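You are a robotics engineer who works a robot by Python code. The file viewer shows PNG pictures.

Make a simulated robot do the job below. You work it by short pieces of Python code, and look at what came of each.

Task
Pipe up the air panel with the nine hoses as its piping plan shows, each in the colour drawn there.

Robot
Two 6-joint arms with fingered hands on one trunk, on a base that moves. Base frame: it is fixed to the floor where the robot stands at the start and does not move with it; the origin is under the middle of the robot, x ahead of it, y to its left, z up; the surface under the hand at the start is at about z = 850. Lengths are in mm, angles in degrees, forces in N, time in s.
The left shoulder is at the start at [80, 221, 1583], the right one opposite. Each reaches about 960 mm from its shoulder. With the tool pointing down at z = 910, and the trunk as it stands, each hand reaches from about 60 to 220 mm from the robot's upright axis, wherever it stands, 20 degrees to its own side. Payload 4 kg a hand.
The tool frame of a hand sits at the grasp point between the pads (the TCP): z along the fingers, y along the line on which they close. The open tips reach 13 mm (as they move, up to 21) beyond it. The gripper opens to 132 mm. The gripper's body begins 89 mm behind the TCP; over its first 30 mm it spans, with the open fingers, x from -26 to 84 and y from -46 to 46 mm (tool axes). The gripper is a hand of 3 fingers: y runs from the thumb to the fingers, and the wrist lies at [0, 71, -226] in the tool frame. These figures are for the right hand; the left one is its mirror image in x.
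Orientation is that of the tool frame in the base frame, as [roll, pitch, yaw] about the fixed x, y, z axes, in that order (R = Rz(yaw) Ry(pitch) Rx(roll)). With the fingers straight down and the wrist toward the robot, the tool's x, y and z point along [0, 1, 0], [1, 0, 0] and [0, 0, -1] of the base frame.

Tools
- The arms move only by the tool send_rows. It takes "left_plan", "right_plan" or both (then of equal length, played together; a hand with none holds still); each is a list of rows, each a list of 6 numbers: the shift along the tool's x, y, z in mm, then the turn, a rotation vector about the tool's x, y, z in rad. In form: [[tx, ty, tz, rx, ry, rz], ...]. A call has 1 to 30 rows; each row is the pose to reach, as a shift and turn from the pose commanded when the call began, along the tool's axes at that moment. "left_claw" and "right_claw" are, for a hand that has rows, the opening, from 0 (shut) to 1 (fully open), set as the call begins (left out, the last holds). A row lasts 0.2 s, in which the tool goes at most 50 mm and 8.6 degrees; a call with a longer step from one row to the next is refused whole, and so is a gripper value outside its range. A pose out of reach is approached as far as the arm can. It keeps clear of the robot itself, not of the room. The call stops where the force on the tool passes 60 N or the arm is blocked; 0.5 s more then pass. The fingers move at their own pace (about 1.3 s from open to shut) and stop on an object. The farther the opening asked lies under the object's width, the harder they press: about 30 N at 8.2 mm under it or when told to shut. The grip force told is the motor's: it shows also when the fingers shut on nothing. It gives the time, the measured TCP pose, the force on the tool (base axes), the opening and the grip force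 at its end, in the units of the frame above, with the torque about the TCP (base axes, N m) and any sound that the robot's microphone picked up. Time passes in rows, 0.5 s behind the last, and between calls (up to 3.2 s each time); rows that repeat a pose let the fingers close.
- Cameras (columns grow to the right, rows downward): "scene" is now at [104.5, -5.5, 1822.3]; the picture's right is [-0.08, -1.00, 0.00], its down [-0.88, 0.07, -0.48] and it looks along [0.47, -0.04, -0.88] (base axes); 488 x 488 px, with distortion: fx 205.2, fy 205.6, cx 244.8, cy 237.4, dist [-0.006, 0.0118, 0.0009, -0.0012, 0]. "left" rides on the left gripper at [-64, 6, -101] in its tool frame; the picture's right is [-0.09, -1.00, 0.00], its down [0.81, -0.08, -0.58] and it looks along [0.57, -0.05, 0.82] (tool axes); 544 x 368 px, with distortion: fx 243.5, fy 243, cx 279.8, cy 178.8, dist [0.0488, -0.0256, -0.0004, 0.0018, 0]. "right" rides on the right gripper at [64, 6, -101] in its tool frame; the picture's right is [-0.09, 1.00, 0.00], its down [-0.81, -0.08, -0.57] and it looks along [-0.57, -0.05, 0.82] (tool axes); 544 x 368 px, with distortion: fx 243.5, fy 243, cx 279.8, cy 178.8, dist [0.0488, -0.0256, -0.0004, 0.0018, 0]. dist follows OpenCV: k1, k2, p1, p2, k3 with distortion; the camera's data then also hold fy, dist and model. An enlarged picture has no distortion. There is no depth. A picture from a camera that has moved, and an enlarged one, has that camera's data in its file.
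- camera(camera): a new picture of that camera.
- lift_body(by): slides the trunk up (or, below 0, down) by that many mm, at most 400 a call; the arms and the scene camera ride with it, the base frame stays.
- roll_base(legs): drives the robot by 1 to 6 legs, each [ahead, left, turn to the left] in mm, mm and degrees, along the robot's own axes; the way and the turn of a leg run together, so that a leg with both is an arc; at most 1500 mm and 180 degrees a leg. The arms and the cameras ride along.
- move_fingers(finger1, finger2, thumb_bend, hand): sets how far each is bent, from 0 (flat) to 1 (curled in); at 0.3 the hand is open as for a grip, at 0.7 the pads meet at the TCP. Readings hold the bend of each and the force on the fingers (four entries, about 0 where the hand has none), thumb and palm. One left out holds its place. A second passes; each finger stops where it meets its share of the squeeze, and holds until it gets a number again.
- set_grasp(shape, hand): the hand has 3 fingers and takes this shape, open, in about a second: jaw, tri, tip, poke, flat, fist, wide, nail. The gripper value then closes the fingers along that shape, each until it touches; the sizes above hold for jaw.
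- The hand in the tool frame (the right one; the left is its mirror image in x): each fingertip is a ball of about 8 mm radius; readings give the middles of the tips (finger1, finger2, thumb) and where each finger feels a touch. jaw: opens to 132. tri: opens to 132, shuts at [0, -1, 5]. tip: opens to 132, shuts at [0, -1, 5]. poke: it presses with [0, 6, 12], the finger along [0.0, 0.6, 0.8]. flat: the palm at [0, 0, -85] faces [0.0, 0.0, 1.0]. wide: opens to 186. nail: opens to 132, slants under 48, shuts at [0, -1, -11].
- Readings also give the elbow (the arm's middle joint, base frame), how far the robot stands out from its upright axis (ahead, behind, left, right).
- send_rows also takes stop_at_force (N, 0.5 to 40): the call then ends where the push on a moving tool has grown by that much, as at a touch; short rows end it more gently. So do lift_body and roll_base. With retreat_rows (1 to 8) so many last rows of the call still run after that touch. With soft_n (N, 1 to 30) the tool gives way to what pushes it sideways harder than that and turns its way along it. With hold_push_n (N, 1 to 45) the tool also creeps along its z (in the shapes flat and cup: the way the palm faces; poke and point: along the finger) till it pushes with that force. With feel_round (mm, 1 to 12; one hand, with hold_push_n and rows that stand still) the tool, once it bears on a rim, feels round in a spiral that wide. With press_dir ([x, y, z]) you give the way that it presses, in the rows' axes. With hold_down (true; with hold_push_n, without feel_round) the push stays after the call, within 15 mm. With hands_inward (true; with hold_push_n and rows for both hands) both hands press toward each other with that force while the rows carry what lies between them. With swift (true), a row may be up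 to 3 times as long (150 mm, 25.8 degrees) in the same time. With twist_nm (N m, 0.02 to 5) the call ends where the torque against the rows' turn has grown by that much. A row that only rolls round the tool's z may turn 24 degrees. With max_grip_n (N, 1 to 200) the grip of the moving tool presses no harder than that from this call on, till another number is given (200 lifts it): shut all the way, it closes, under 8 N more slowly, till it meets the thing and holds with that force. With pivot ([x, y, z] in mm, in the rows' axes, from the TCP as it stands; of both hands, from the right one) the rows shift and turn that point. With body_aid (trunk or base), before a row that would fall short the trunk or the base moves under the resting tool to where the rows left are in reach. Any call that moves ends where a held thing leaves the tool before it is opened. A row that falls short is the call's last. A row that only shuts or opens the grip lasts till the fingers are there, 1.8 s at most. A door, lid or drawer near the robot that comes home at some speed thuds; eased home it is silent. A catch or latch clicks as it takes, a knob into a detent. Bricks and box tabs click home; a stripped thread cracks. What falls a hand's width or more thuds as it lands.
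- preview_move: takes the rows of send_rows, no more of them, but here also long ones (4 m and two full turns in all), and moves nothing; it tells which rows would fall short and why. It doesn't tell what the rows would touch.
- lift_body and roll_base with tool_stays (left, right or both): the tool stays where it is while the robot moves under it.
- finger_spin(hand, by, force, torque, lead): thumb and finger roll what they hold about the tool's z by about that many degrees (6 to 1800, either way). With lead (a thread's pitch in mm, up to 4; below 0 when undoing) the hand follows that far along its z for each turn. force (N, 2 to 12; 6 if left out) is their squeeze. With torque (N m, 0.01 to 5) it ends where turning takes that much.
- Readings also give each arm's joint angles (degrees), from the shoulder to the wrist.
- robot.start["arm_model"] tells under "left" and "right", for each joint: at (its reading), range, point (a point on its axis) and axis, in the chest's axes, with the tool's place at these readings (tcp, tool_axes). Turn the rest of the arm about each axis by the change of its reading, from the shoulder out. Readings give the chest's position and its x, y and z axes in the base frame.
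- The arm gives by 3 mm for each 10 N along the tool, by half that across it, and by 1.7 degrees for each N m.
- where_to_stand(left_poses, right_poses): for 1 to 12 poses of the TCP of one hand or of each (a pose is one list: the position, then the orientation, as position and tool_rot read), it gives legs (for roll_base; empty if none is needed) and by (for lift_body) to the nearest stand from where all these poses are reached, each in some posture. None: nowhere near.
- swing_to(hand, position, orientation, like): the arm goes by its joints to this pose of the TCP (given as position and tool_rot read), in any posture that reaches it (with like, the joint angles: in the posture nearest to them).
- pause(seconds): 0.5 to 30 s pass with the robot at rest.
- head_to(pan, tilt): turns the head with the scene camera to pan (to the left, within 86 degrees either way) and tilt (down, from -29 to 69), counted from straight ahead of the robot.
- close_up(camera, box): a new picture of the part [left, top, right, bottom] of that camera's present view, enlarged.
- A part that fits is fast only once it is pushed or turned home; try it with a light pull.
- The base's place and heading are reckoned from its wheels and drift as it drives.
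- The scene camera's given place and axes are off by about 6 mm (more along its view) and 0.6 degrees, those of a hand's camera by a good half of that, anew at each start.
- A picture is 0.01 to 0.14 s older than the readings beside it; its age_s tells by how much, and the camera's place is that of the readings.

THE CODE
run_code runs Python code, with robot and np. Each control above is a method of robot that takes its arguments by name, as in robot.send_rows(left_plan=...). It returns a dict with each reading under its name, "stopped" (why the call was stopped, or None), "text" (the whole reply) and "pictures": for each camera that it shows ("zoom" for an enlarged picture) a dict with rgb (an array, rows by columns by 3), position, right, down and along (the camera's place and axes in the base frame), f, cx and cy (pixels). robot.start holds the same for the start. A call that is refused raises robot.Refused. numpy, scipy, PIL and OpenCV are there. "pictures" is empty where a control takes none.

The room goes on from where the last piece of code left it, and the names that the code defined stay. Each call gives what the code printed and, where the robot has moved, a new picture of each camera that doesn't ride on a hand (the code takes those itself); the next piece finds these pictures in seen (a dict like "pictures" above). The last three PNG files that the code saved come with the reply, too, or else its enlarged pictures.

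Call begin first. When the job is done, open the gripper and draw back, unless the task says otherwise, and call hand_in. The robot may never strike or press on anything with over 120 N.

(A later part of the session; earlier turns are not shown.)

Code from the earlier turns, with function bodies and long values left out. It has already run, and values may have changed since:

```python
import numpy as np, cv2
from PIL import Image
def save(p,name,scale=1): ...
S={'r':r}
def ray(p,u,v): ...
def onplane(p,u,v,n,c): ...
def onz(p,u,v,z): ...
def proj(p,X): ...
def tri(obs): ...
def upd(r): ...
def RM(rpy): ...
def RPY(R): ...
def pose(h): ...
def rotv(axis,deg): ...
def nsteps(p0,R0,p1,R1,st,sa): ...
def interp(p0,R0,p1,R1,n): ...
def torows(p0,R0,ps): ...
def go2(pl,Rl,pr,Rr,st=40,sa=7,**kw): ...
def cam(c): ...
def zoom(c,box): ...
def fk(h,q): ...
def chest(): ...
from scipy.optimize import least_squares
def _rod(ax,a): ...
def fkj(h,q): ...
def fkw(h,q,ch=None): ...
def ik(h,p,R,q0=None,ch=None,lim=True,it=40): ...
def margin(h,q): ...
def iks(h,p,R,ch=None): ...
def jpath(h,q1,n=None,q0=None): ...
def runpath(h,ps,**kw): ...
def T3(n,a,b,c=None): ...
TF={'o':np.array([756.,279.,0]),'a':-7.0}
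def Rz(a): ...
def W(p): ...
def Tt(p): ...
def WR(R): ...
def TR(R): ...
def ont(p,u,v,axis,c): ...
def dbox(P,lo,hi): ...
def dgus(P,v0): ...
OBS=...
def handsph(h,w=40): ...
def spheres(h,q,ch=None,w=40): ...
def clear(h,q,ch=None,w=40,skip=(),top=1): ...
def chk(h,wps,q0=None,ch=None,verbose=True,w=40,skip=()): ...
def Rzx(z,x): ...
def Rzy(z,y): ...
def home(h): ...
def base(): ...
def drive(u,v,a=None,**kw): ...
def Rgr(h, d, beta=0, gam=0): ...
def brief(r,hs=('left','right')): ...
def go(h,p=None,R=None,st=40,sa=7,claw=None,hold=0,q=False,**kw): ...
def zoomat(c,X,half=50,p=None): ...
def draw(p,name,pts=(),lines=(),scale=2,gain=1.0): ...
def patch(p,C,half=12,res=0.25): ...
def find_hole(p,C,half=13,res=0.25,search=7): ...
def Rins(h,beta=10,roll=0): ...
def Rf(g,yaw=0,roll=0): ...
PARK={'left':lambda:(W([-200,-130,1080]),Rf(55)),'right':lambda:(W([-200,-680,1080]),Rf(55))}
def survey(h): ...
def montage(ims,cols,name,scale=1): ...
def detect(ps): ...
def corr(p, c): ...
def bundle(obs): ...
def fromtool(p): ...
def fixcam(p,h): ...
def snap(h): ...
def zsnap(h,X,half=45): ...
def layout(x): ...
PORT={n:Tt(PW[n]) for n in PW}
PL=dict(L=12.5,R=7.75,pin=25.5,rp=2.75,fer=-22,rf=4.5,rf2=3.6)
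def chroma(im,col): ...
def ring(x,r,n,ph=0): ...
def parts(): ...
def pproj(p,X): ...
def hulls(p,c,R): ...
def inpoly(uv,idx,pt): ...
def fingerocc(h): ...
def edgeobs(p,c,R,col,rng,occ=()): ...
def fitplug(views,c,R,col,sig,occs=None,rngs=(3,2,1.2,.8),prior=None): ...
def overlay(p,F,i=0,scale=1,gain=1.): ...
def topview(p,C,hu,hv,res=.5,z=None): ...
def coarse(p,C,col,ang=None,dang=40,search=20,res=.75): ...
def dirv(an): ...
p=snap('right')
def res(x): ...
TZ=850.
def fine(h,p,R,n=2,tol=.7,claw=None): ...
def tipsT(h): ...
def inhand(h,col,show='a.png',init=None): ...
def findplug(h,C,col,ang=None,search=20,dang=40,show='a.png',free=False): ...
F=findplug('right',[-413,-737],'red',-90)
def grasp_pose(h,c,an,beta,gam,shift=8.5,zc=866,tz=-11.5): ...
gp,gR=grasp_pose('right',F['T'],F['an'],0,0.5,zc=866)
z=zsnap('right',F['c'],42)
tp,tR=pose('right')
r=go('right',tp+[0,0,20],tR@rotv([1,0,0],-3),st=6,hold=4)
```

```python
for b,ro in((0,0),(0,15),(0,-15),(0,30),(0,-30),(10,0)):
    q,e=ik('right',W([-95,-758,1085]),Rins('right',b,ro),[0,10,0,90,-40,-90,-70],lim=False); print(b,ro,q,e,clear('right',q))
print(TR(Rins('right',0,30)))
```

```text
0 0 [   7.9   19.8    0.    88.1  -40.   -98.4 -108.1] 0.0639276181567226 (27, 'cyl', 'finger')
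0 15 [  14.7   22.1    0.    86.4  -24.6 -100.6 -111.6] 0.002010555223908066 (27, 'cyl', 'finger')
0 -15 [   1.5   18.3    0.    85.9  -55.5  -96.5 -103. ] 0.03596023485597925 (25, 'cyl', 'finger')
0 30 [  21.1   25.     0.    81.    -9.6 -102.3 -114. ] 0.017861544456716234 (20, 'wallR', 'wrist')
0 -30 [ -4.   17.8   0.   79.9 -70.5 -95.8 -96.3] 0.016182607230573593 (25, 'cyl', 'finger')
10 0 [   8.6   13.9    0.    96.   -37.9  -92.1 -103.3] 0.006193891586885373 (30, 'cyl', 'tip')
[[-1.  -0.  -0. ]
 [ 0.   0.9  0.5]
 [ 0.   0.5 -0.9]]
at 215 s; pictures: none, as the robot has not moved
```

```python
wp=[(W([-370,-730,910]),Rgr('right',dirv(-75),5,12)),(W([-260,-740,1000]),Rgr('right',dirv(-35),10,15)),(W([-140,-758,1085]),Rins('right',3))]
chk('right',wp)
for w_ in wp: go('right',*w_,st=20,sa=5,hold=0)
r=go('right',*wp[-1],hold=3); print(r['right_fingertips'],r['right_finger forces'])
def inhand(h,col,show='a.png',init=None,half=48,views=(),occs=()):
    s=1 if h=='left' else -1; tp,tR=pose(h)
    c0,R0=init or (np.array([s*8.5,0,-5.]),Rzx([0,0,-1],[s,0,0]))
    z=zsnap(h,tp+tR@(c0+R0[:,0]*3),half); oc=fingerocc(h); best=None
    for ro in(0,30):
      for dz in(0,4,-4):
        f=fitplug([z]+list(views),tp+tR@(c0+[0,0,dz]),tR@R0@rotv([1,0,0],ro),col,[6,4,4,30,10,10],[oc]*(1+len(views)),rngs=(4,3,2,1.2,.8))
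        if f:
            f['score']=f['n']/(.1+f['med'])
            if best is None or f['score']>best['score']: best=f
    f=best; f['ct']=tR.T@(f['c']-tp); f['Rt']=tR.T@f['R']; a=f['Rt'][:,0]
    print('inhand c',f['ct'],'beta %.1f yaw %.1f'%(np.degrees(np.arcsin(a[2])),np.degrees(np.arcsin(a[1]))),'roll %.0f'%(np.degrees(np.arctan2(f['Rt'][2,1],f['Rt'][1,1]))%60),'n',f['n'],f['npin'],'med %.2f'%f['med'],'sd',f['sd'])
    f['z']=z
    if show: Image.fromarray(np.hstack([overlay(v,f) for v in [z]+list(views)])).save(show)
    return f
G=inhand('right','red')
save(zoom('scene',[170,200,370,400]),'b.png',2)
```

```text
right [-370. -730.  910.] q [  20.6  -18.8    0.   103.5  -20.6 -104.7  -36.7] margin 6 err 0.0 jump 3 (14, 'table', 'tip')
right [-260. -740. 1000.] q [ 16.9  -9.9   0.  110.8 -27.1 -98.5 -75. ] margin 11 err 0.0 jump 4 (52, 'table', 'tip')
right [-140. -758. 1085.] q [   9.    11.4    0.    99.9  -39.3  -98.2 -109.1] margin 15 err 0.0 jump 4 (70, 'wallR', 'finger')
right T [-370.  -729.8  908.5] F [ 0.3  0.5 -0.8] w 6.3 g 19.8 q [  21  -19    0  104  -20 -104  -37]
  stopped: None ['right_touch: [[7.1, 5.2, -5.6], [-7.7, 5.7, -4.6], [-2.1, -5.7, -8.5]]']
right T [-259.7 -740.7 1001.1] F [-0.1 -0.  -0.7] w 5.9 g 20.3 q [ 17 -11   0 112 -27 -98 -75]
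  stopped: None ['right_touch: [[6.8, 4.1, -3.3], [-7.3, 5.8, -3.9], [-1.7, -5.5, -7.9]]']
right T [-139.1 -757.7 1086. ] F [-0.1 -0.2 -0.7] w 5.8 g 20.3 q [   9   10    0  102  -39  -98 -109]
  stopped: None ['right_touch: [[6.9, 4.3, -4.4], [-7.5, 5.9, -4.6], [-1.4, -5.5, -8.2]]']
right T [-141.8 -759.3 1084.2] F [-0.  -0.6  0.2] w 5.9 g 19.7 q [   9   10    0  102  -39  -98 -109]
  stopped: None ['left_mean force: [-0.07, 0.15, 0.11]', 'right_mean force: [0.02, 0.09, -0.42]', 'right_touch: [[7.4, 3.4, -3.8], [-7.5, 5.7, -3.8], [-1.1, -5.8, -8.2]]']
[[12.4, 10.4, -11.3], [-12.2, 11.1, -9.7], [0.2, -9.9, -14.4]] [7.5, 10.1, 0.1, 0.0, 17.6, 0.0]
inhand c [-9.8 -1.3 -2.9] beta -5.4 yaw -2.5 roll 8 n 58 30 med 0.03 sd [0.5 0.4 0.5 1.9 0.6 0.4]
at 222 s; pictures: scene, a.png, b.png
```

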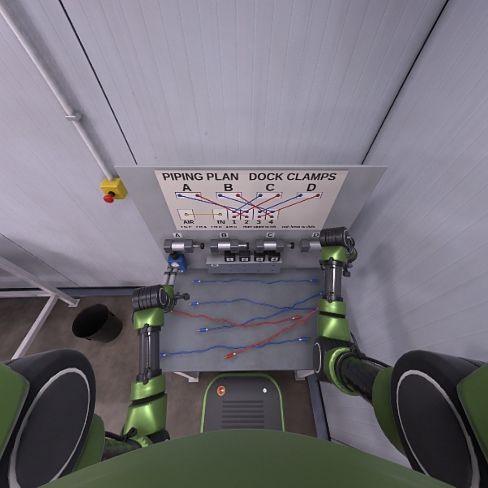

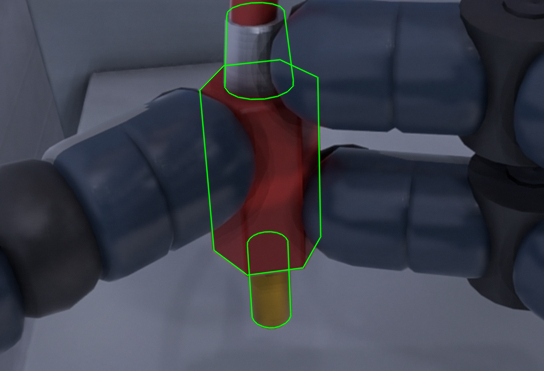

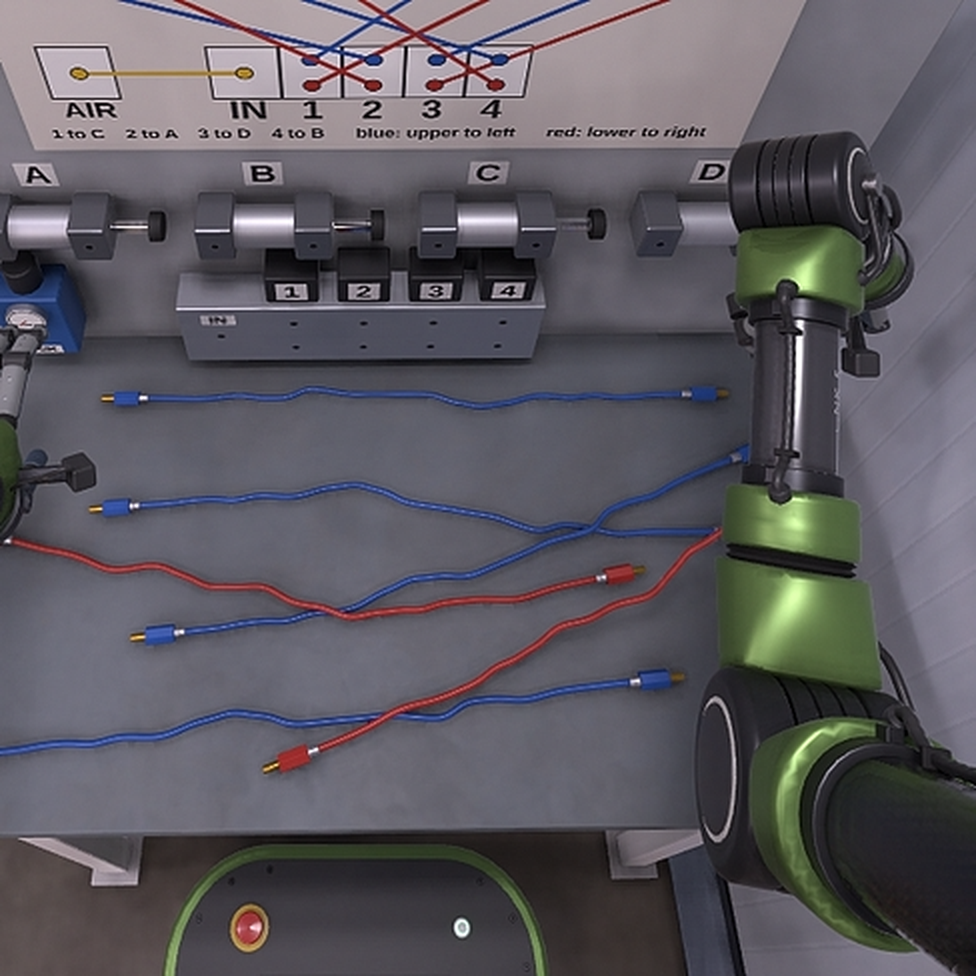

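```python
Rs=WR(Rzy([0.0,-1,-.15],[0,0,1]))
wp=[(W([-230,-400,1080]),Rf(70,-50)),(W([-200,-640,1070]),Rs)]
chk('left',wp)
for w_ in wp: go('left',*w_,hold=3,q=True)
tp,tR=pose('right'); zl=zsnap('left',tp,70); save(zl,'a.png',2); save(cam('left'),'b.png',1)
```

```text
left [-230. -400. 1080.] q [-19.3 -20.8   0.  118.2  15.3 -71.6 -31.5] margin 24 err 0.0 jump 3 (115, 'cyl', 'tip')
left [-200. -640. 1070.] q [-33.1  12.7   0.   75.2  36.9 -66.8 -64.7] margin 31 err 0.0 jump 7 (108, 'cyl', 'wrist')
at 227 s; pictures: scene, a.png, b.png
```

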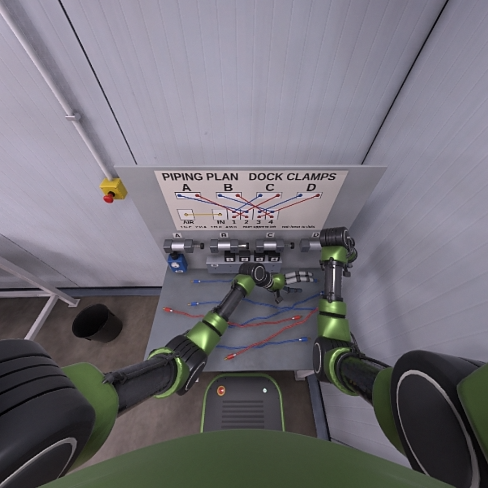

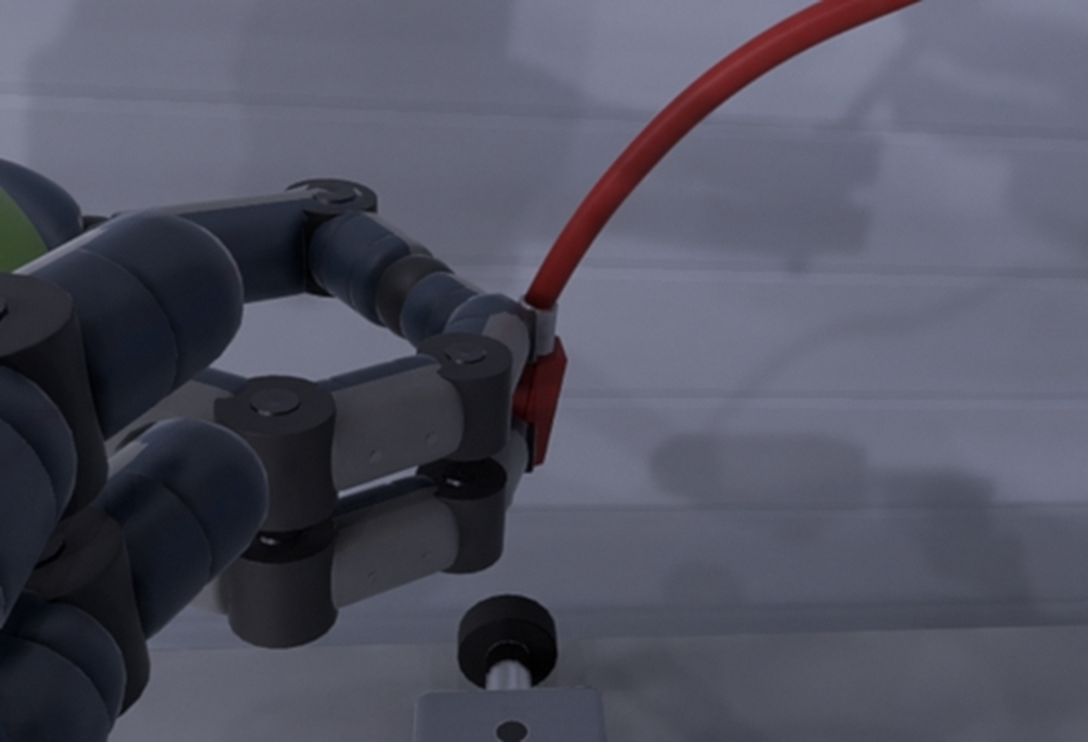

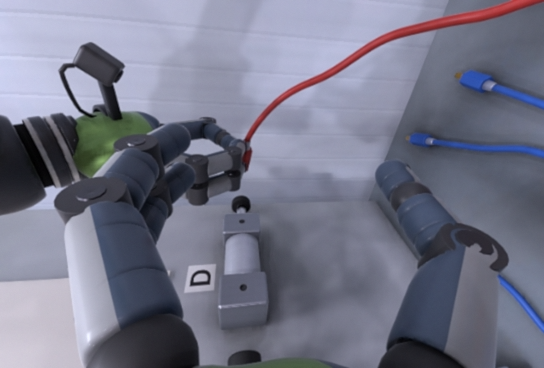

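```python
def align(a,b):
    a=np.array(a,float)/np.linalg.norm(a);b=np.array(b,float)/np.linalg.norm(b);v=np.cross(a,b);s=np.linalg.norm(v)
    return np.eye(3) if s<1e-9 else _rod(v/s,np.arctan2(s,a@b))
def plugR(G,Rnom,up=0):
    U=WR(np.eye(3))@np.array([np.cos(np.radians(up)),0,np.sin(np.radians(up))])
    return align(Rnom@G['Rt'][:,0],U)@Rnom
def tipoff(G): return G['ct']+G['Rt'][:,0]*PL['pin']
def tipT(h,G):
    tp,tR=pose(h); return Tt(tp+tR@tipoff(G))
def totip(h,G,R,X,**kw): return go(h,W(X)-R@tipoff(G),R,**kw)
R=plugR(G,Rins('right',0),up=4); print(TR(R))
X=PORT['D2']+[-8,0,0]
chk('right',[(W(X)-R@tipoff(G),R)])
totip('right',G,R,X,st=10,hold=3,stop_at_force=3); print(tipT('right',G)-PORT['D2'])
G=inhand('right','red',init=(G['ct'],G['Rt']),half=55); print(tipT('right',G)-PORT['D2'])
f=find_hole(G['z'],PORT['D2'],half=10,search=3.4); print(f and (f[0]-PORT['D2'],f[1]))
zl=zsnap('left',W(PORT['D2']),50); save(zl,'b.png',1); f=find_hole(zl,PORT['D2'],half=11,search=4); print(f and (f[0]-PORT['D2'],f[1]))
```

```text
[[-1. -0. -0.]
 [-0.  1. -0.]
 [ 0. -0. -1.]]
right [ -88.6 -757.4 1084.5] q [   7.6   20.8    0.    86.6  -40.1  -97.7 -110.4] margin 17 err 0.0 jump 5 (22, 'cyl', 'finger')
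right T [ -89.7 -756.7 1083.7] F [ 0.3  0.1 -0.3] w 5.2 g 20.2 q [   8   20    0   88  -40  -98 -111]
  stopped: None ['left_mean force: [-0.1, 0.18, 0.21]', 'right_mean force: [0.06, -0.04, -0.29]', 'right_touch: [[7.1, 4.2, -4.0], [-7.7, 6.3, -3.9], [-0.1, -5.8, -8.6]]']
[-9.1  0.7 -0.9]
inhand c [-9.8 -1.7 -2.7] beta -7.3 yaw -2.5 roll 6 n 58 31 med 0.04 sd [0.4 0.3 0.6 2.  0.6 0.4]
[-9.1  0.4 -0.2]
None
(array([ 0. ,  2.5, -0.1]), 0.38669654726982117)
at 230 s; pictures: scene, a.png, b.png
```

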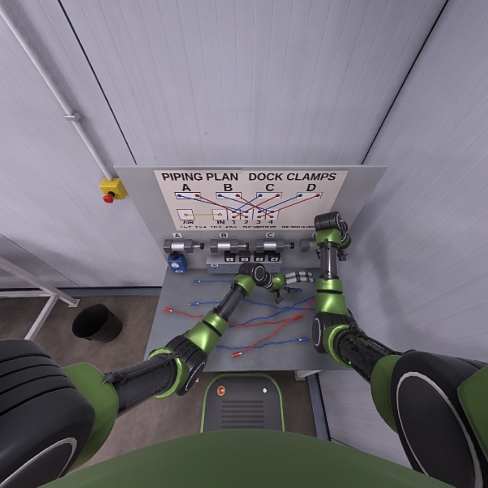

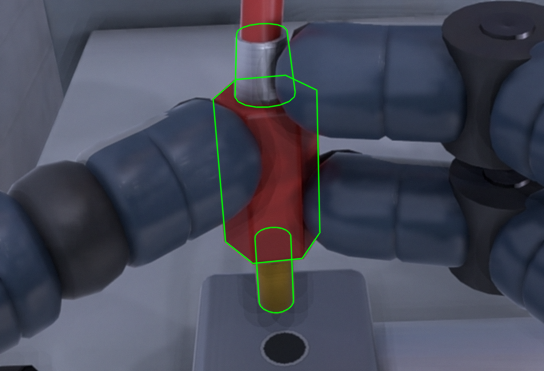

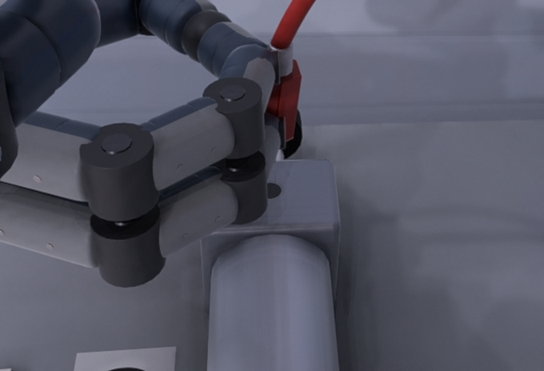

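```python
hX=ont(G['z'],284.5,347.5,0,-43.8); print(hX-PORT['D2'])
tp,tR=pose('right'); d=hX-tipT('right',G); print(d)
go('right',tp+Rz(TF['a'])@np.array([d[0]-3,d[1],d[2]]),tR,st=3,hold=2); print(tipT('right',G)-hX)
tp,tR=pose('right'); U=Rz(TF['a'])[:,0]
r=go('right',tp+U*20,tR,st=1,stop_at_force=5); print(tipT('right',G)-hX, r['right_wrist_torque'])
G2=inhand('right','red',init=(G['ct'],G['Rt']),half=55); print(tipT('right',G2)-hX)
zl=zsnap('left',W(PORT['D2']),42); save(zl,'b.png',1)
```

```text
[-0.   1.5  1.6]
[9.1 1.1 1.8]
right T [ -85.4 -755.5 1085.5] F [ 0.  -0.2  0.3] w 5.2 g 19.9 q [   7   21    0   87  -40  -98 -111]
  stopped: None ['left_mean force: [-0.02, -0.36, -0.17]', 'right_mean force: [-0.2, 0.09, -0.06]', 'right_touch: [[7.6, 4.0, -3.5], [-7.2, 5.7, -4.5], [-0.9, -5.6, -8.8]]']
[-4.8  0.  -0.1]
right T [ -78.  -755.5 1084.6] F [-2.9  0.3 -1.4] w 2.3 g 20.1 q [   7   22    0   86  -40  -98 -110]
  stopped: stopped in row 11 (right hand): the force on the tool changed by as much as was asked; the commanded pose now lies on the row's line, as far along as the tool got ['right_touch: [[5.9, 0.8, -8.5], [-7.8, 7.6, -3.6], [-3.0, -5.6, -7.9]]', "stopped in row 11 (right hand): the force on the tool changed by as much as was asked; the commanded pose now lies on the row's line, as far along as the tool got"]
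[ 2.6  0.1 -1. ] [-0.01, -0.01, -0.01]
inhand c [-9.  -0.4 -3.8] beta -12.3 yaw -7.7 roll 4 n 54 34 med 0.04 sd [1.2 0.2 1.7 2.6 0.9 0.5]
[ 1.4 -1.2  2.5]
at 235 s; pictures: scene, a.png, b.png
```

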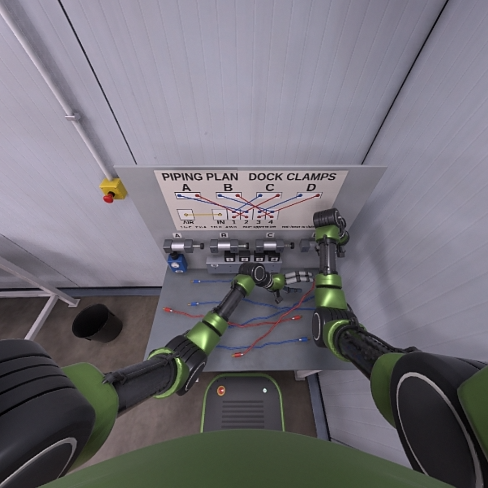

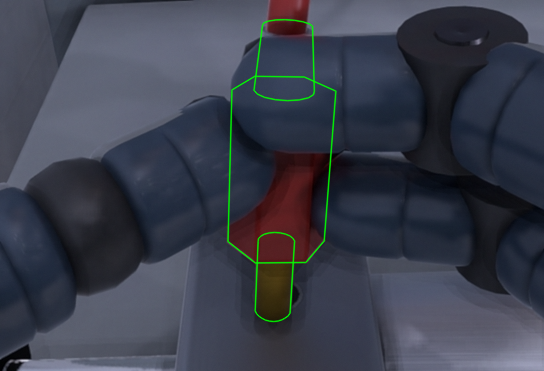

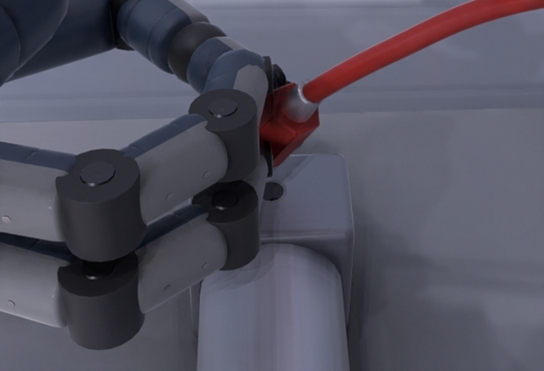

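```python
tp,tR=pose('right'); lp,lR=pose('left')
go2(W([-230,-480,1080]),lR,tp-U*30,tR,st=20)
r=go('right',W([-150,-758,870]),Rins('right',5),st=25,hold=1); print(r['right_fingertips'])
save(snap('right'),'a.png',2)
```

```text
left T [-229.4 -479.7 1080.9] F [ 0.4 -0.  -0.4] w 99.9 g 0.0 q [-15  -3   0  96  40 -82 -76]
right T [-108.4 -756.1 1085.8] F [ 0.4 -0.2  0.6] w 0.0 g 20.2 q [   8   17    0   92  -40  -99 -112]
  stopped: None ['right_touch: [-, [-8.1, 5.6, -7.0], [-3.7, -7.9, -2.7]]']
right T [-148.3 -759.8  870. ] F [ 0.6 -0.   0.5] w 0.0 g 19.4 q [ 10  10   0  66 -42 -69 -86]
  stopped: None ['right_touch: [-, [-9.8, 6.9, -6.9], [-2.5, -5.5, -4.1]]']
[[12.6, 1.0, -15.6], [-11.2, 11.1, -10.8], [0.4, -8.4, -13.0]]
at 241 s; pictures: scene, a.png
```

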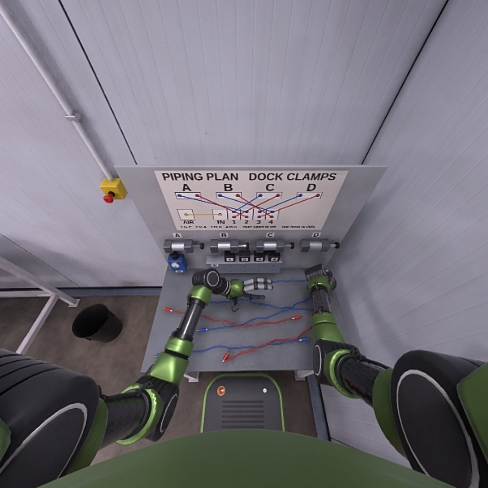

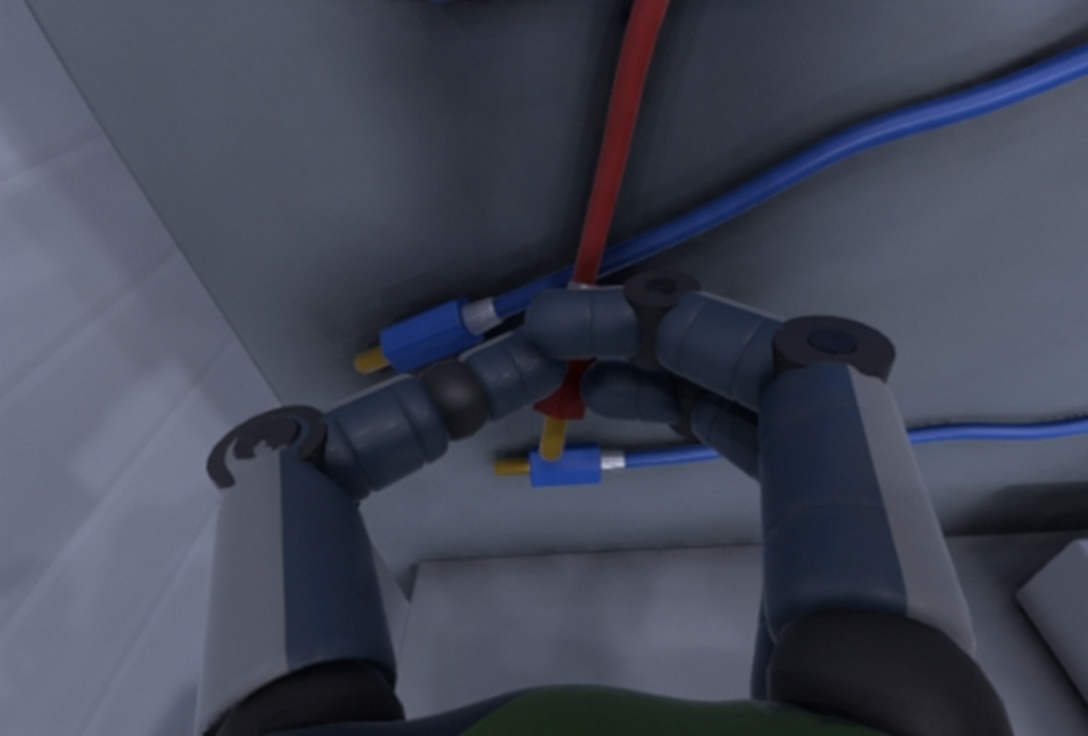

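```python
wp=[(W([-230,-770,885]),Rgr('right',dirv(-25),0,5)),(W([-300,-770,858]),Rgr('right',dirv(-50),0,0))]
chk('right',wp)
go('right',*wp[0],st=20); go('right',*wp[1],st=15,hold=1)
tp,tR=pose('right'); r=go('right',tp-[0,0,8],tR,st=1.5,stop_at_force=1.5)
r=upd(robot.send_rows(right_plan=[[0]*6]*3,right_claw=0.25))
tp,tR=pose('right'); go('right',tp+[0,0,40],tR@rotv([1,0,0],-8),st=10,hold=2)
go('left',W([-250,-300,1060]),Rf(70,-30),q=True); go('left',*PARK['left'](),hold=2,q=True)
save(snap('right'),'a.png',2)
```

```text
right [-230. -770.  885.] q [ 15.6   3.7   0.   77.  -34.6 -87.4 -77.5] margin 28 err 0.0 jump 3 (12, 'table', 'tip')
right [-300. -770.  858.] q [ 17.4  -0.3   0.   75.9 -33.5 -98.1 -56.1] margin 17 err 0.0 jump 4 (-4, 'table', 'tip')
right T [-227.9 -768.8  885.5] F [-0.7 -0.7  0.2] w 0.0 g 20.1 q [ 15   3   0  78 -35 -88 -77]
  stopped: None ['right_touch: [-, [-8.3, 8.8, -0.4], [-1.8, -3.8, -7.7]]']
right T [-301.8 -769.2  857.2] F [-1.  -0.4  0.3] w 0.0 g 20.2 q [ 18  -1   0  77 -33 -98 -56]
right T [-303.5 -768.5  857.7] F [-0.1 -0.6  0.7] w 0.0 g 20.2 q [ 18  -1   0  78 -33 -98 -56]
  stopped: stopped in row 3 (right hand): the force on the tool changed by as much as was asked; the commanded pose now lies on the row's line, as far along as the tool got ["stopped in row 3 (right hand): the force on the tool changed by as much as was asked; the commanded pose now lies on the row's line, as far along as the tool got"]
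right T [-301.  -767.9  897.2] F [ 0.5  0.2 -0.9] w 33.0 g 0.0 q [ 22  -6   0  90 -28 -99 -64]
  stopped: None ['left_mean force: [0.09, -0.29, 0.07]', 'right_mean force: [-0.39, -0.03, 0.15]']
at 254 s; pictures: scene, a.png
```

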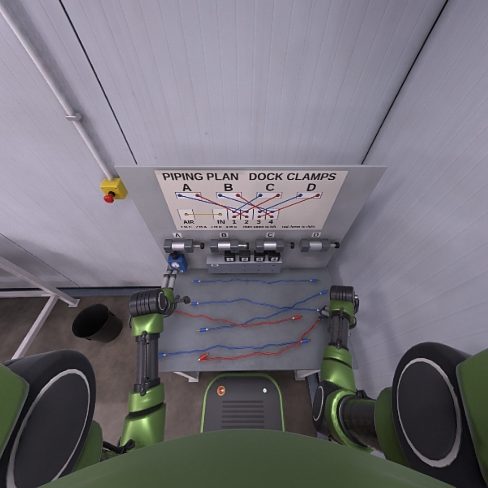

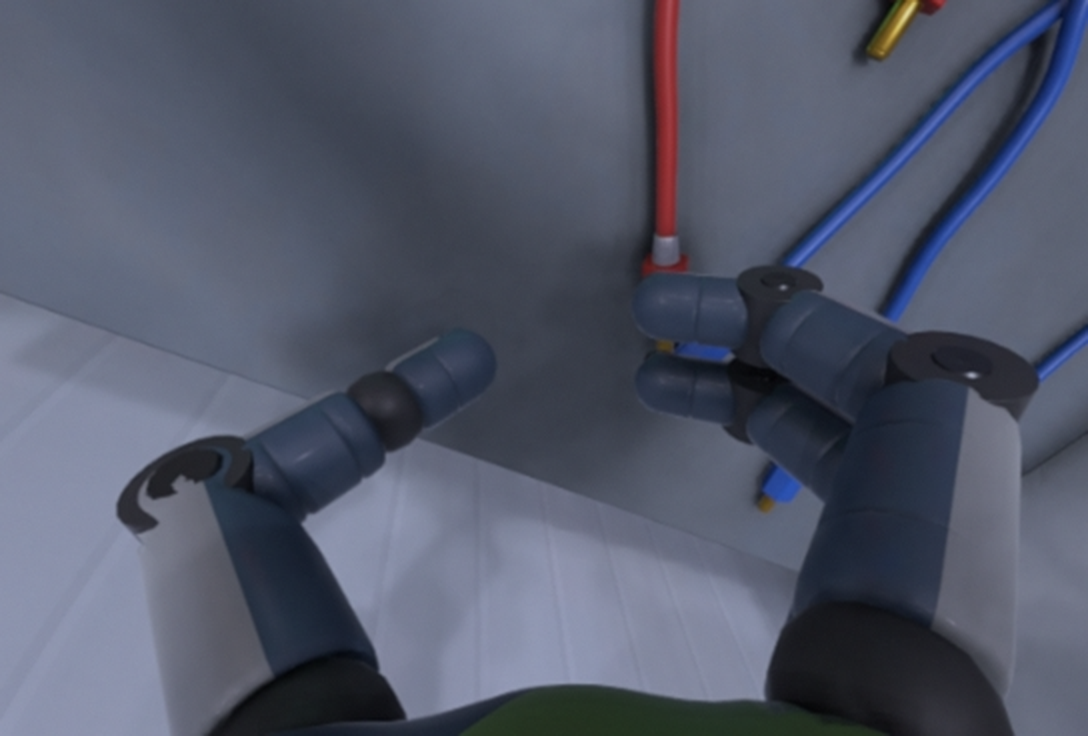

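```python
go('right',W([-250,-740,980]),Rf(35,20),q=True); go('right',W([-170,-760,1120]),Rf(70,0),q=True); go('left',W([-170,-60,1120]),Rf(70,0),hold=2,q=True)
def tableview(name='a.png',u0=-520,u1=20,v0=-920,v1=80,z=854,res=1.0):
    p=cam('scene'); uv=proj(p,W([[u0,v0,z],[u0,v1,z],[u1,v0,z],[u1,v1,z],[-44,-400,1130]])); lo=np.clip(uv.min(0),0,488); hi=np.clip(uv.max(0),0,488)
    gu=np.arange(u1,u0,-res); gv=np.arange(v1,v0,-res); V,Uu=np.meshgrid(gv,gu); X=W(np.stack([Uu.ravel(),V.ravel(),np.full(V.size,z)],1))
    out=np.zeros(V.shape+(3,),np.uint8); mid=(lo[0]+hi[0])/2
    for a,b in((lo[0],mid+3),(mid-3,hi[0])):
        zc=zoom('scene',[a,proj(p,W([u1,-400,z]))[0][1]-2,b,hi[1]]); q=pproj(zc,X); ok=((q>=0)&(q<=487)).all(1).reshape(V.shape)
        im=cv2.remap(np.asarray(zc['rgb']),q[:,0].reshape(V.shape).astype(np.float32),q[:,1].reshape(V.shape).astype(np.float32),cv2.INTER_LINEAR); out[ok]=im[ok]
    raw=out.copy(); out=np.clip(out*1.2,0,255).astype(np.uint8)
    for u in range(-500,1,100):
        for v in range(-900,1,100): cv2.drawMarker(out,(int((v1-v)/res),int((u1-u)/res)),(255,255,255),cv2.MARKER_CROSS,6,1)
        cv2.putText(out,str(u),(2,int((u1-u)/res)+4),0,.4,(255,255,0),1)
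    for v in range(-900,1,100): cv2.putText(out,str(v),(int((v1-v)/res)-16,out.shape[0]-4),0,.4,(255,255,0),1)
    Image.fromarray(out).save(name); return raw
tableview()
```

```text
at 258 s; pictures: scene, a.png
```

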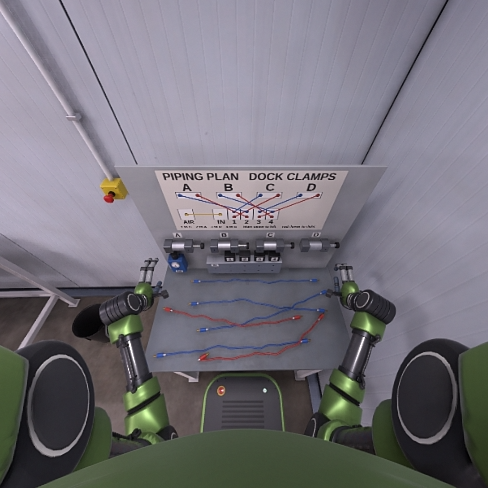

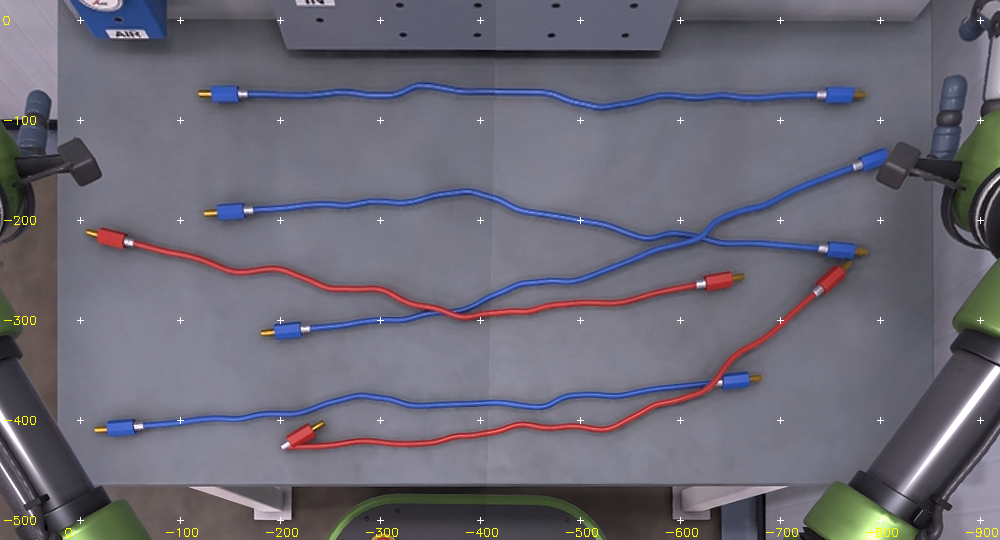

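```python
wp=[(W([-300,-150,1000]),Rf(45,-20)),(W([-400,-215,920]),Rgr('left',dirv(60),0,12))]
chk('left',wp)
for w_ in wp: go('left',*w_,hold=2,q=True)
F=findplug('left',[-415,-222],'red',-55,free=True,show=None); z=zsnap('left',F['c'],70); Image.fromarray(overlay(z,F,scale=2)).save('a.png')
p=snap('left'); save(p,'b.png')
```

```text
left [-300. -150. 1000.] q [ 19.  -29.8   0.  121.6   3.1 -88.1 -38.4] margin 22 err 0.0 jump 2 (119, 'table', 'tip')
left [-400. -215.  920.] q [ -14.3  -25.6    0.   110.    -7.5 -111.6  -16.2] margin 3 err 0.0 jump 5 (52, 'table', 'tip')
left T [-227.2 -100.7 1067.2] F [ 0.7 -0.3  0.4] w 99.9 g 0.0 q [ 26 -26   0 125  10 -83 -34]
  stopped: None ["left hand out of reach, approached as far as the arm can: row 3 (row 3: the arm would meet the robot's body; short by 34.0 mm and 5.0 degrees)"]
Traceback (most recent call last):
  File "code56", line 3, in <module>
    for w_ in wp: go('left',*w_,hold=2,q=True)
                  ~~^^^^^^^^^^^^^^^^^^^^^^^^^^
  File "code30", line 10, in go
    brief(r,(h,)); raise RuntimeError('out of reach')
                   ^^^^^^^^^^^^^^^^^^^^^^^^^^^^^^^^^^
RuntimeError: out of reach
at 260 s; pictures: scene
```

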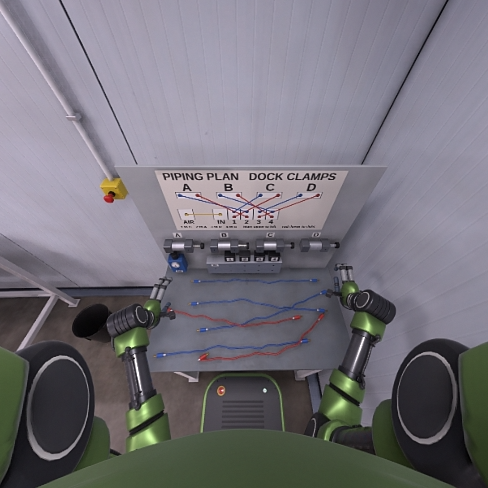

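```python
for h,q,ok in(('left',S['r']['left_joint angles'],0),('left',[20,-27,0,122,2,-90,-20],0),('right',[25,-25,0,106,-13,-102,-25],0),('right',[30,-24,0,107,-13,-104,-32],1),('left',[17,-27,0,108,-8,-107,-17],1),('left',[9,-30,0,123,0,-94,-8],1),('left',[5,-31,0,125,3,-60,-5],1)):
    print(ok,fkj(h,q)[2][2])
def prev(h,wps):
    p0,R0=pose(h); r=robot.preview_move(**{h+'_plan':torows(p0,R0,wps)}); return r['text']
print(prev('left',[(W([-300,-150,1000]),Rf(45,-20))]))
print(prev('left',[(W([-300,-200,1000]),Rf(35,-20))]))
```

```text
0 [ -39.4  164.7 -354.6]
0 [ -52.8  174.3 -351.4]
0 [ -37.  -168.4 -355.9]
1 [ -26.6 -161.9 -357.9]
1 [ -55.1  181.  -351.4]
1 [ -77.3  196.7 -343.9]
1 [ -84.6  206.9 -341.2]
left hand would fall short: row 1 (row 1: the arm would meet the robot's body; short by 110.0 mm and 18.0 degrees; no clear posture reaches the last pose from here; it does with the base 71.0 mm ahead and 71.0 to the left; it does with the tool turned by [7.0, 13.0, 0.0] degrees about the base axes; with body_aid the robot looks for a place from which the rows are in reach)
left fingertips at the last pose, as now bent (base frame): [[481.0, 135.0, 1038.0], [492.0, 156.0, 1038.0], [412.0, 184.0, 956.0]]
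left hand would fall short: row 1 (row 1: the arm would meet the robot's body; short by 140.0 mm and 27.0 degrees; another posture of the arm reaches the last pose; with body_aid the robot looks for a place from which the rows are in reach)
left fingertips at the last pose, as now bent (base frame): [[479.0, 83.0, 1029.0], [491.0, 104.0, 1029.0], [399.0, 138.0, 963.0]]
at 260 s; pictures: scene
```

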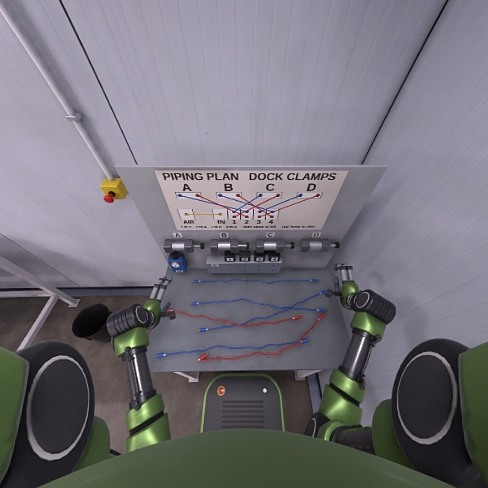

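```python
def bodyclear(h,q):
    e=fkj(h,q)[2][2]; return float(np.hypot(max(e[0]+100,0),max(abs(e[1])-105,0))-90)
_clear0=clear
def clear(h,q,ch=None,w=40,skip=(),top=1):
    c=_clear0(h,q,ch,w,skip,top); b=(round(bodyclear(h,q)*3),'body','elbow')
    return min(c,b) if top==1 else sorted(c+[b])
USED=set()
def reloc(ps,search=8,apply=True,thr=.8):
    obs=[]
    for p in ps:
        for n,C in PORT.items():
            if n in USED: continue
            f=find_hole(p,C,half=search+7,search=search)
            if f and f[1]>thr: obs.append((p,n,f[2],f[0]-C))
    if len(obs)<2: print('reloc: too few',len(obs)); return None
    c0=np.mean([PORT[o[1]] for o in obs],0)*[1,1,0]
    def mv(x,X): return c0+x[:3]*[1,1,0]+(X-c0)@Rz(x[2]).T
    def res(x): return np.r_[np.ravel([(proj(p,W(mv(x,PORT[n])))[0]-uv)*np.linalg.norm(W(PORT[n])-p['position'])/p['f']/.5 for p,n,uv,d in obs]),x[0]/8,x[1]/8,x[2]/1.0]
    s=least_squares(res,np.zeros(3),loss='soft_l1'); r=res(s.x)[:-3]*.5
    print('reloc',[o[1] for o in obs],'shift',s.x.round(2),'rms %.2f'%r.std())
    if apply:
        o=W(mv(s.x,np.zeros(3))); TF['o']=o; TF['a']=float(TF['a']+s.x[2])
    return s.x
drive(-745,-405)
go2(W([-190,-230,1040]),Rf(65,-40),W([-190,-590,1040]),Rf(65,40)); upd(robot.pause(seconds=.5))
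reloc([snap('left'),snap('right')]); print(base())
wp=[(W([-300,-190,1000]),Rf(40,-20)),(W([-400,-215,920]),Rgr('left',dirv(60),0,18))]
chk('left',wp)
```

```text
base [-745.6 -398.5   -0.9] None [509.0, 290.0, 369.0, 417.0]
left T [-192.6 -229.9 1041. ] F [-0.5  0.   0.4] w 99.9 g 0.1 q [ 12  -7   0 103  20 -80 -52]
right T [-192.9 -588.3 1040.2] F [-0.6 -0.3 -0.3] w 33.0 g 0.0 q [ 12  -6   0 101  20 -80 -54]
reloc ['A2', 'B2', 'AIR', 'IN', 'U1', 'L1', 'U2', 'L2', 'C1', 'D1', 'U2', 'L2', 'U3', 'L3', 'U4', 'L4'] shift [0.9 1.1 0.3] rms 0.32
[-746.6 -396.3   -1.2]
left [-300. -190. 1000.] q [  5.5 -16.    0.  113.7  -0.  -97.8 -24.5] margin 17 err 0.0 jump 4 (121, 'table', 'tip')
left [-400. -215.  920.] q [  -6.2  -17.8    0.   104.7   -8.7 -107.4  -23.9] margin 8 err 0.0 jump 2 (49, 'table', 'tip')
at 264 s; pictures: scene
```

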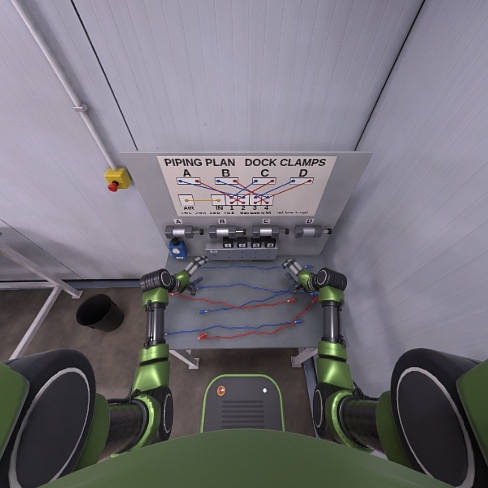

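```python
for w_ in wp: go('left',*w_,hold=2,q=True)
p=snap('left'); save(p,'a.png',2)
F=findplug('left',[-415,-222],'red',None,free=True,show='b.png',search=25)
```

```text
plug red coarse 0.85 [-416.3 -227.4  857.3] rpy [  4.4   1.6 -58.5] n 118 54 med 0.05
at 267 s; pictures: scene, a.png, b.png
```

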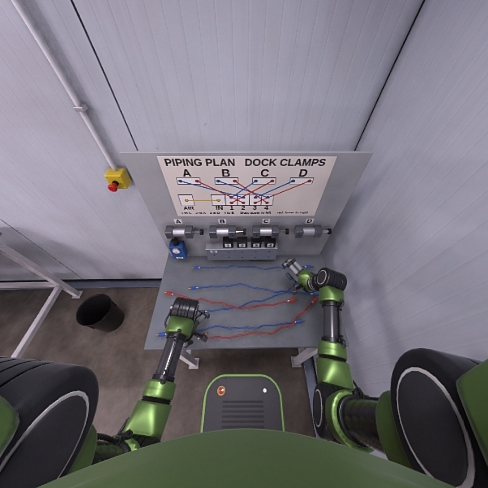

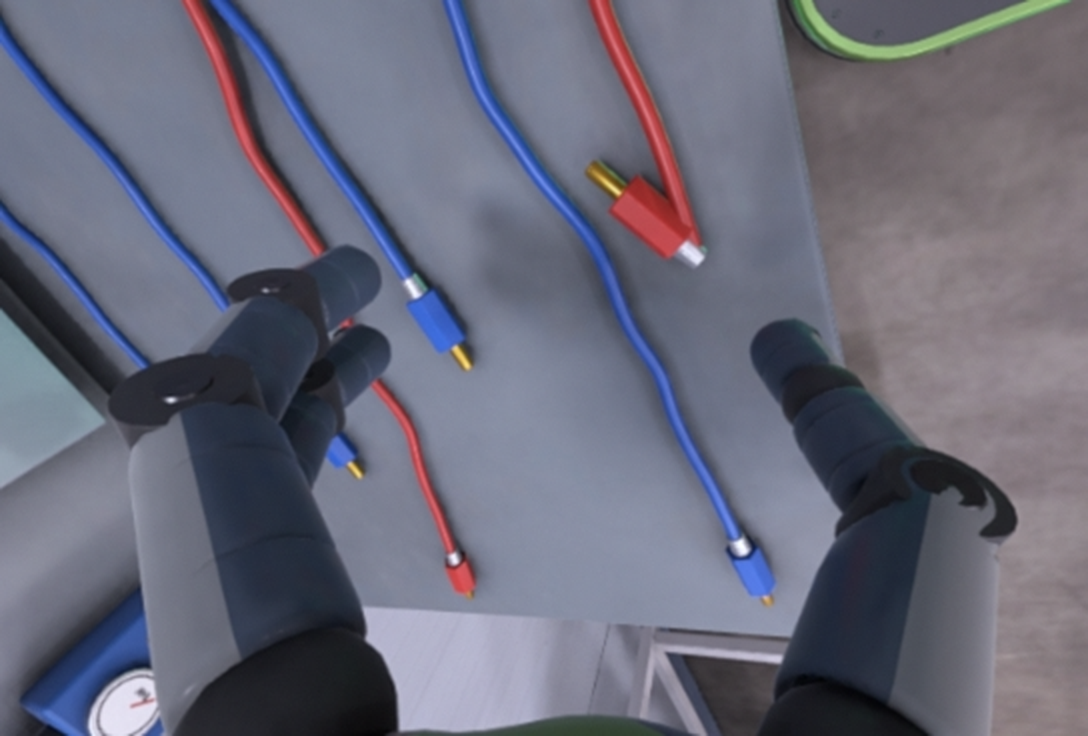

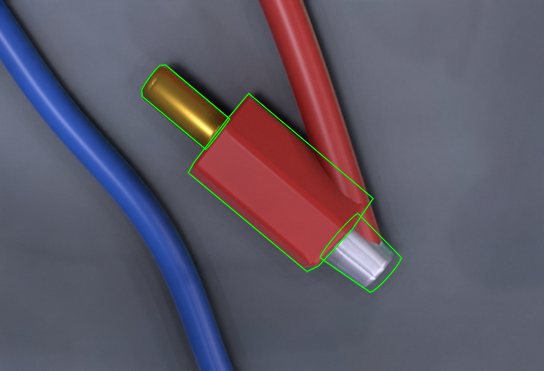

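```python
def safe(h,wps,w=40,skip=(),minc=5,q0=None):
    q,m,e,j,cl=chk(h,wps,verbose=False,w=w,skip=skip,q0=q0); ok=m>1.5 and e<1 and j<25 and cl[0]>=minc
    if not ok: print('UNSAFE',h); chk(h,wps,w=w,skip=skip,q0=q0)
    return ok
def run(h,wps,w=40,skip=(),minc=5,hold=2,st=35,sa=7,claw=None,q=True):
    if not safe(h,wps,w,skip,minc): raise RuntimeError('unsafe path')
    p0,R0=pose(h); ps=[]; a=(p0,R0)
    for p,R in wps:
        p=np.array(p,float); ps+=interp(*a,p,R,nsteps(*a,p,R,st,sa)); a=(p,R)
    ps+=[a]*hold
    while ps:
        ch,ps=ps[:30],ps[30:]; kw={h+'_plan':torows(p0,R0,ch)}
        if claw is not None: kw[h+'_claw']=claw
        r=upd(robot.send_rows(**kw))
        if r['stopped'] or 'out of reach' in r['text']: brief(r,(h,)); raise RuntimeError('stopped')
        p0,R0=ch[-1]
    if not q: brief(r,(h,))
    return r
OBS['table']=lambda P:dbox(P,[-465,-855,TZ-70],[191,22,TZ])
run('left',[(W([-300,-100,930]),Rgr('left',dirv(75),0,22)),(W([-222,-40,905]),Rgr('left',dirv(75),0,8))])
upd(robot.set_grasp(shape='nail',hand='left')); upd(robot.send_rows(left_plan=[[0]*6]*3,left_claw=0.3))
F=findplug('left',[-217,-32],'red',75); p=snap('left'); save(p,'b.png',2)
```

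```text
plug red coarse 0.85 [-218.   -41.9  856.4] rpy [-0.3  0.3 75.7] n 108 35 med 0.02
at 273 s; pictures: scene, a.png, b.png
```

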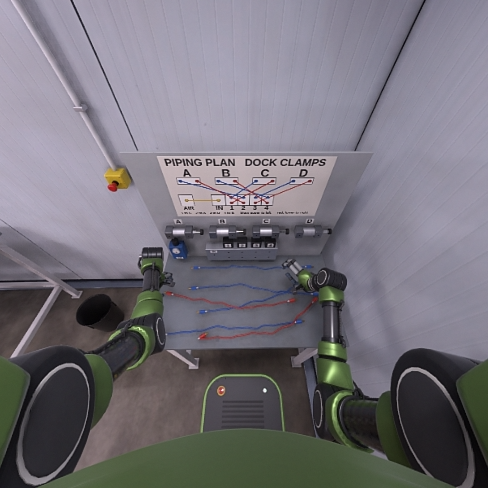

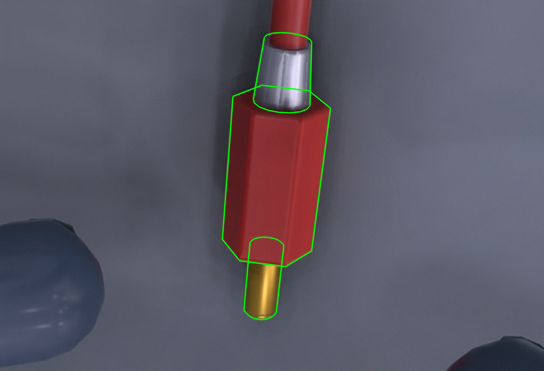

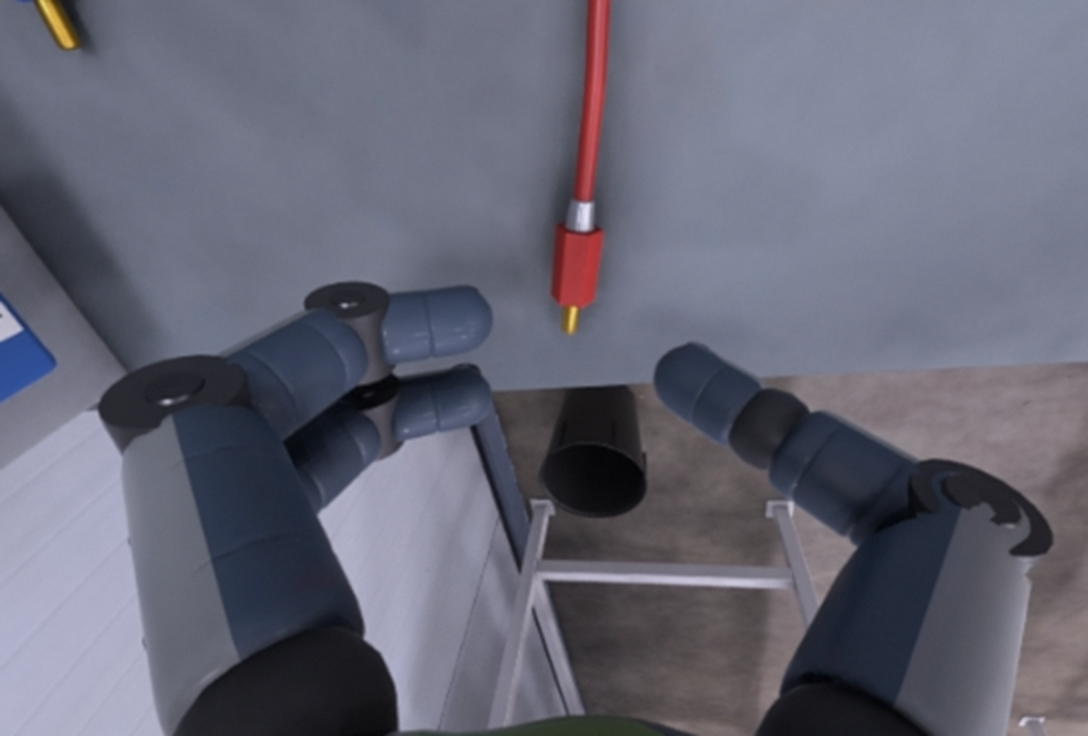

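```python
print(Tt(onz(p,500/2,390/2,850)),Tt(onz(p,1080/2,361/2,850)))
def pick(h,F,shift=0,grip=6,lift=20,gl=4,flip=False,op=0.2):
    an=F['an']+(180 if flip else 0); sh=-shift if flip else shift
    gp,gR=grasp_pose(h,F['T'],an,0,0.8,shift=sh,zc=866)
    run(h,[(gp+[0,0,14],gR@rotv([1,0,0],-2)),(gp+[0,0,2],gR)],skip=('table',),claw=op,hold=2,st=25)
    go(h,gp,gR,hold=2,q=True)
    r=go(h,gp-[0,0,12],gR,st=1.2,stop_at_force=2,q=True) if 0 else upd(robot.send_rows(**{h+'_plan':[[0,0,1.2*k,0,0,0] for k in range(1,11)]},stop_at_force=2))
    t=tipsT(h); print('down: tips z',t[:,2],'mid err',(t[:2].mean(0)+t[2])[:2]/2-(F['T']-shift*dirv(F['an']))[:2])
    r=upd(robot.send_rows(**{h+'_plan':[[0]*6]*9,h+'_claw':0},max_grip_n=grip,hold_push_n=3)); print('shut w',r[h+'_grip_width'],'g',r[h+'_grasp_force'],r[h+'_finger forces'])
    tp,tR=pose(h); r=go(h,tp+[0,0,lift],tR@rotv([1,0,0],-gl),st=7,hold=2,q=True); print('lift w',r[h+'_grip_width'],'g',r[h+'_grasp_force'],r[h+'_finger forces'],r[h+'_fingertips'])
    return r
pick('left',F)
G=inhand('left','red',init=(np.array([0,0,-7.]),Rzx([0,0,-1],[1,0,0])))
```

```text
[-174.9   15.4  850. ] [-383.8   16.5  850. ]
UNSAFE left
left [-217.3  -42.   868.5] q [ 14.8  31.    0.   33.4 -16.7 -97.9 -25.4] margin 11 err 0.1 jump 16 (56, 'cyl', 'wrist')
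left [-217.3  -42.   856.5] q [ 14.4  39.7   0.   14.1 -17.1 -89.5 -22. ] margin 12 err 2.2 jump 19 (49, 'air', 'wrist')
Traceback (most recent call last):
  File "code61", line 12, in <module>
    pick('left',F)
    ~~~~^^^^^^^^^^
  File "code61", line 5, in pick
    run(h,[(gp+[0,0,14],gR@rotv([1,0,0],-2)),(gp+[0,0,2],gR)],skip=('table',),claw=op,hold=2,st=25)
    ~~~^^^^^^^^^^^^^^^^^^^^^^^^^^^^^^^^^^^^^^^^^^^^^^^^^^^^^^^^^^^^^^^^^^^^^^^^^^^^^^^^^^^^^^^^^^^^
  File "code60", line 6, in run
    if not safe(h,wps,w,skip,minc): raise RuntimeError('unsafe path')
                                    ^^^^^^^^^^^^^^^^^^^^^^^^^^^^^^^^^
RuntimeError: unsafe path
at 273 s; pictures: none, as the robot has not moved
```

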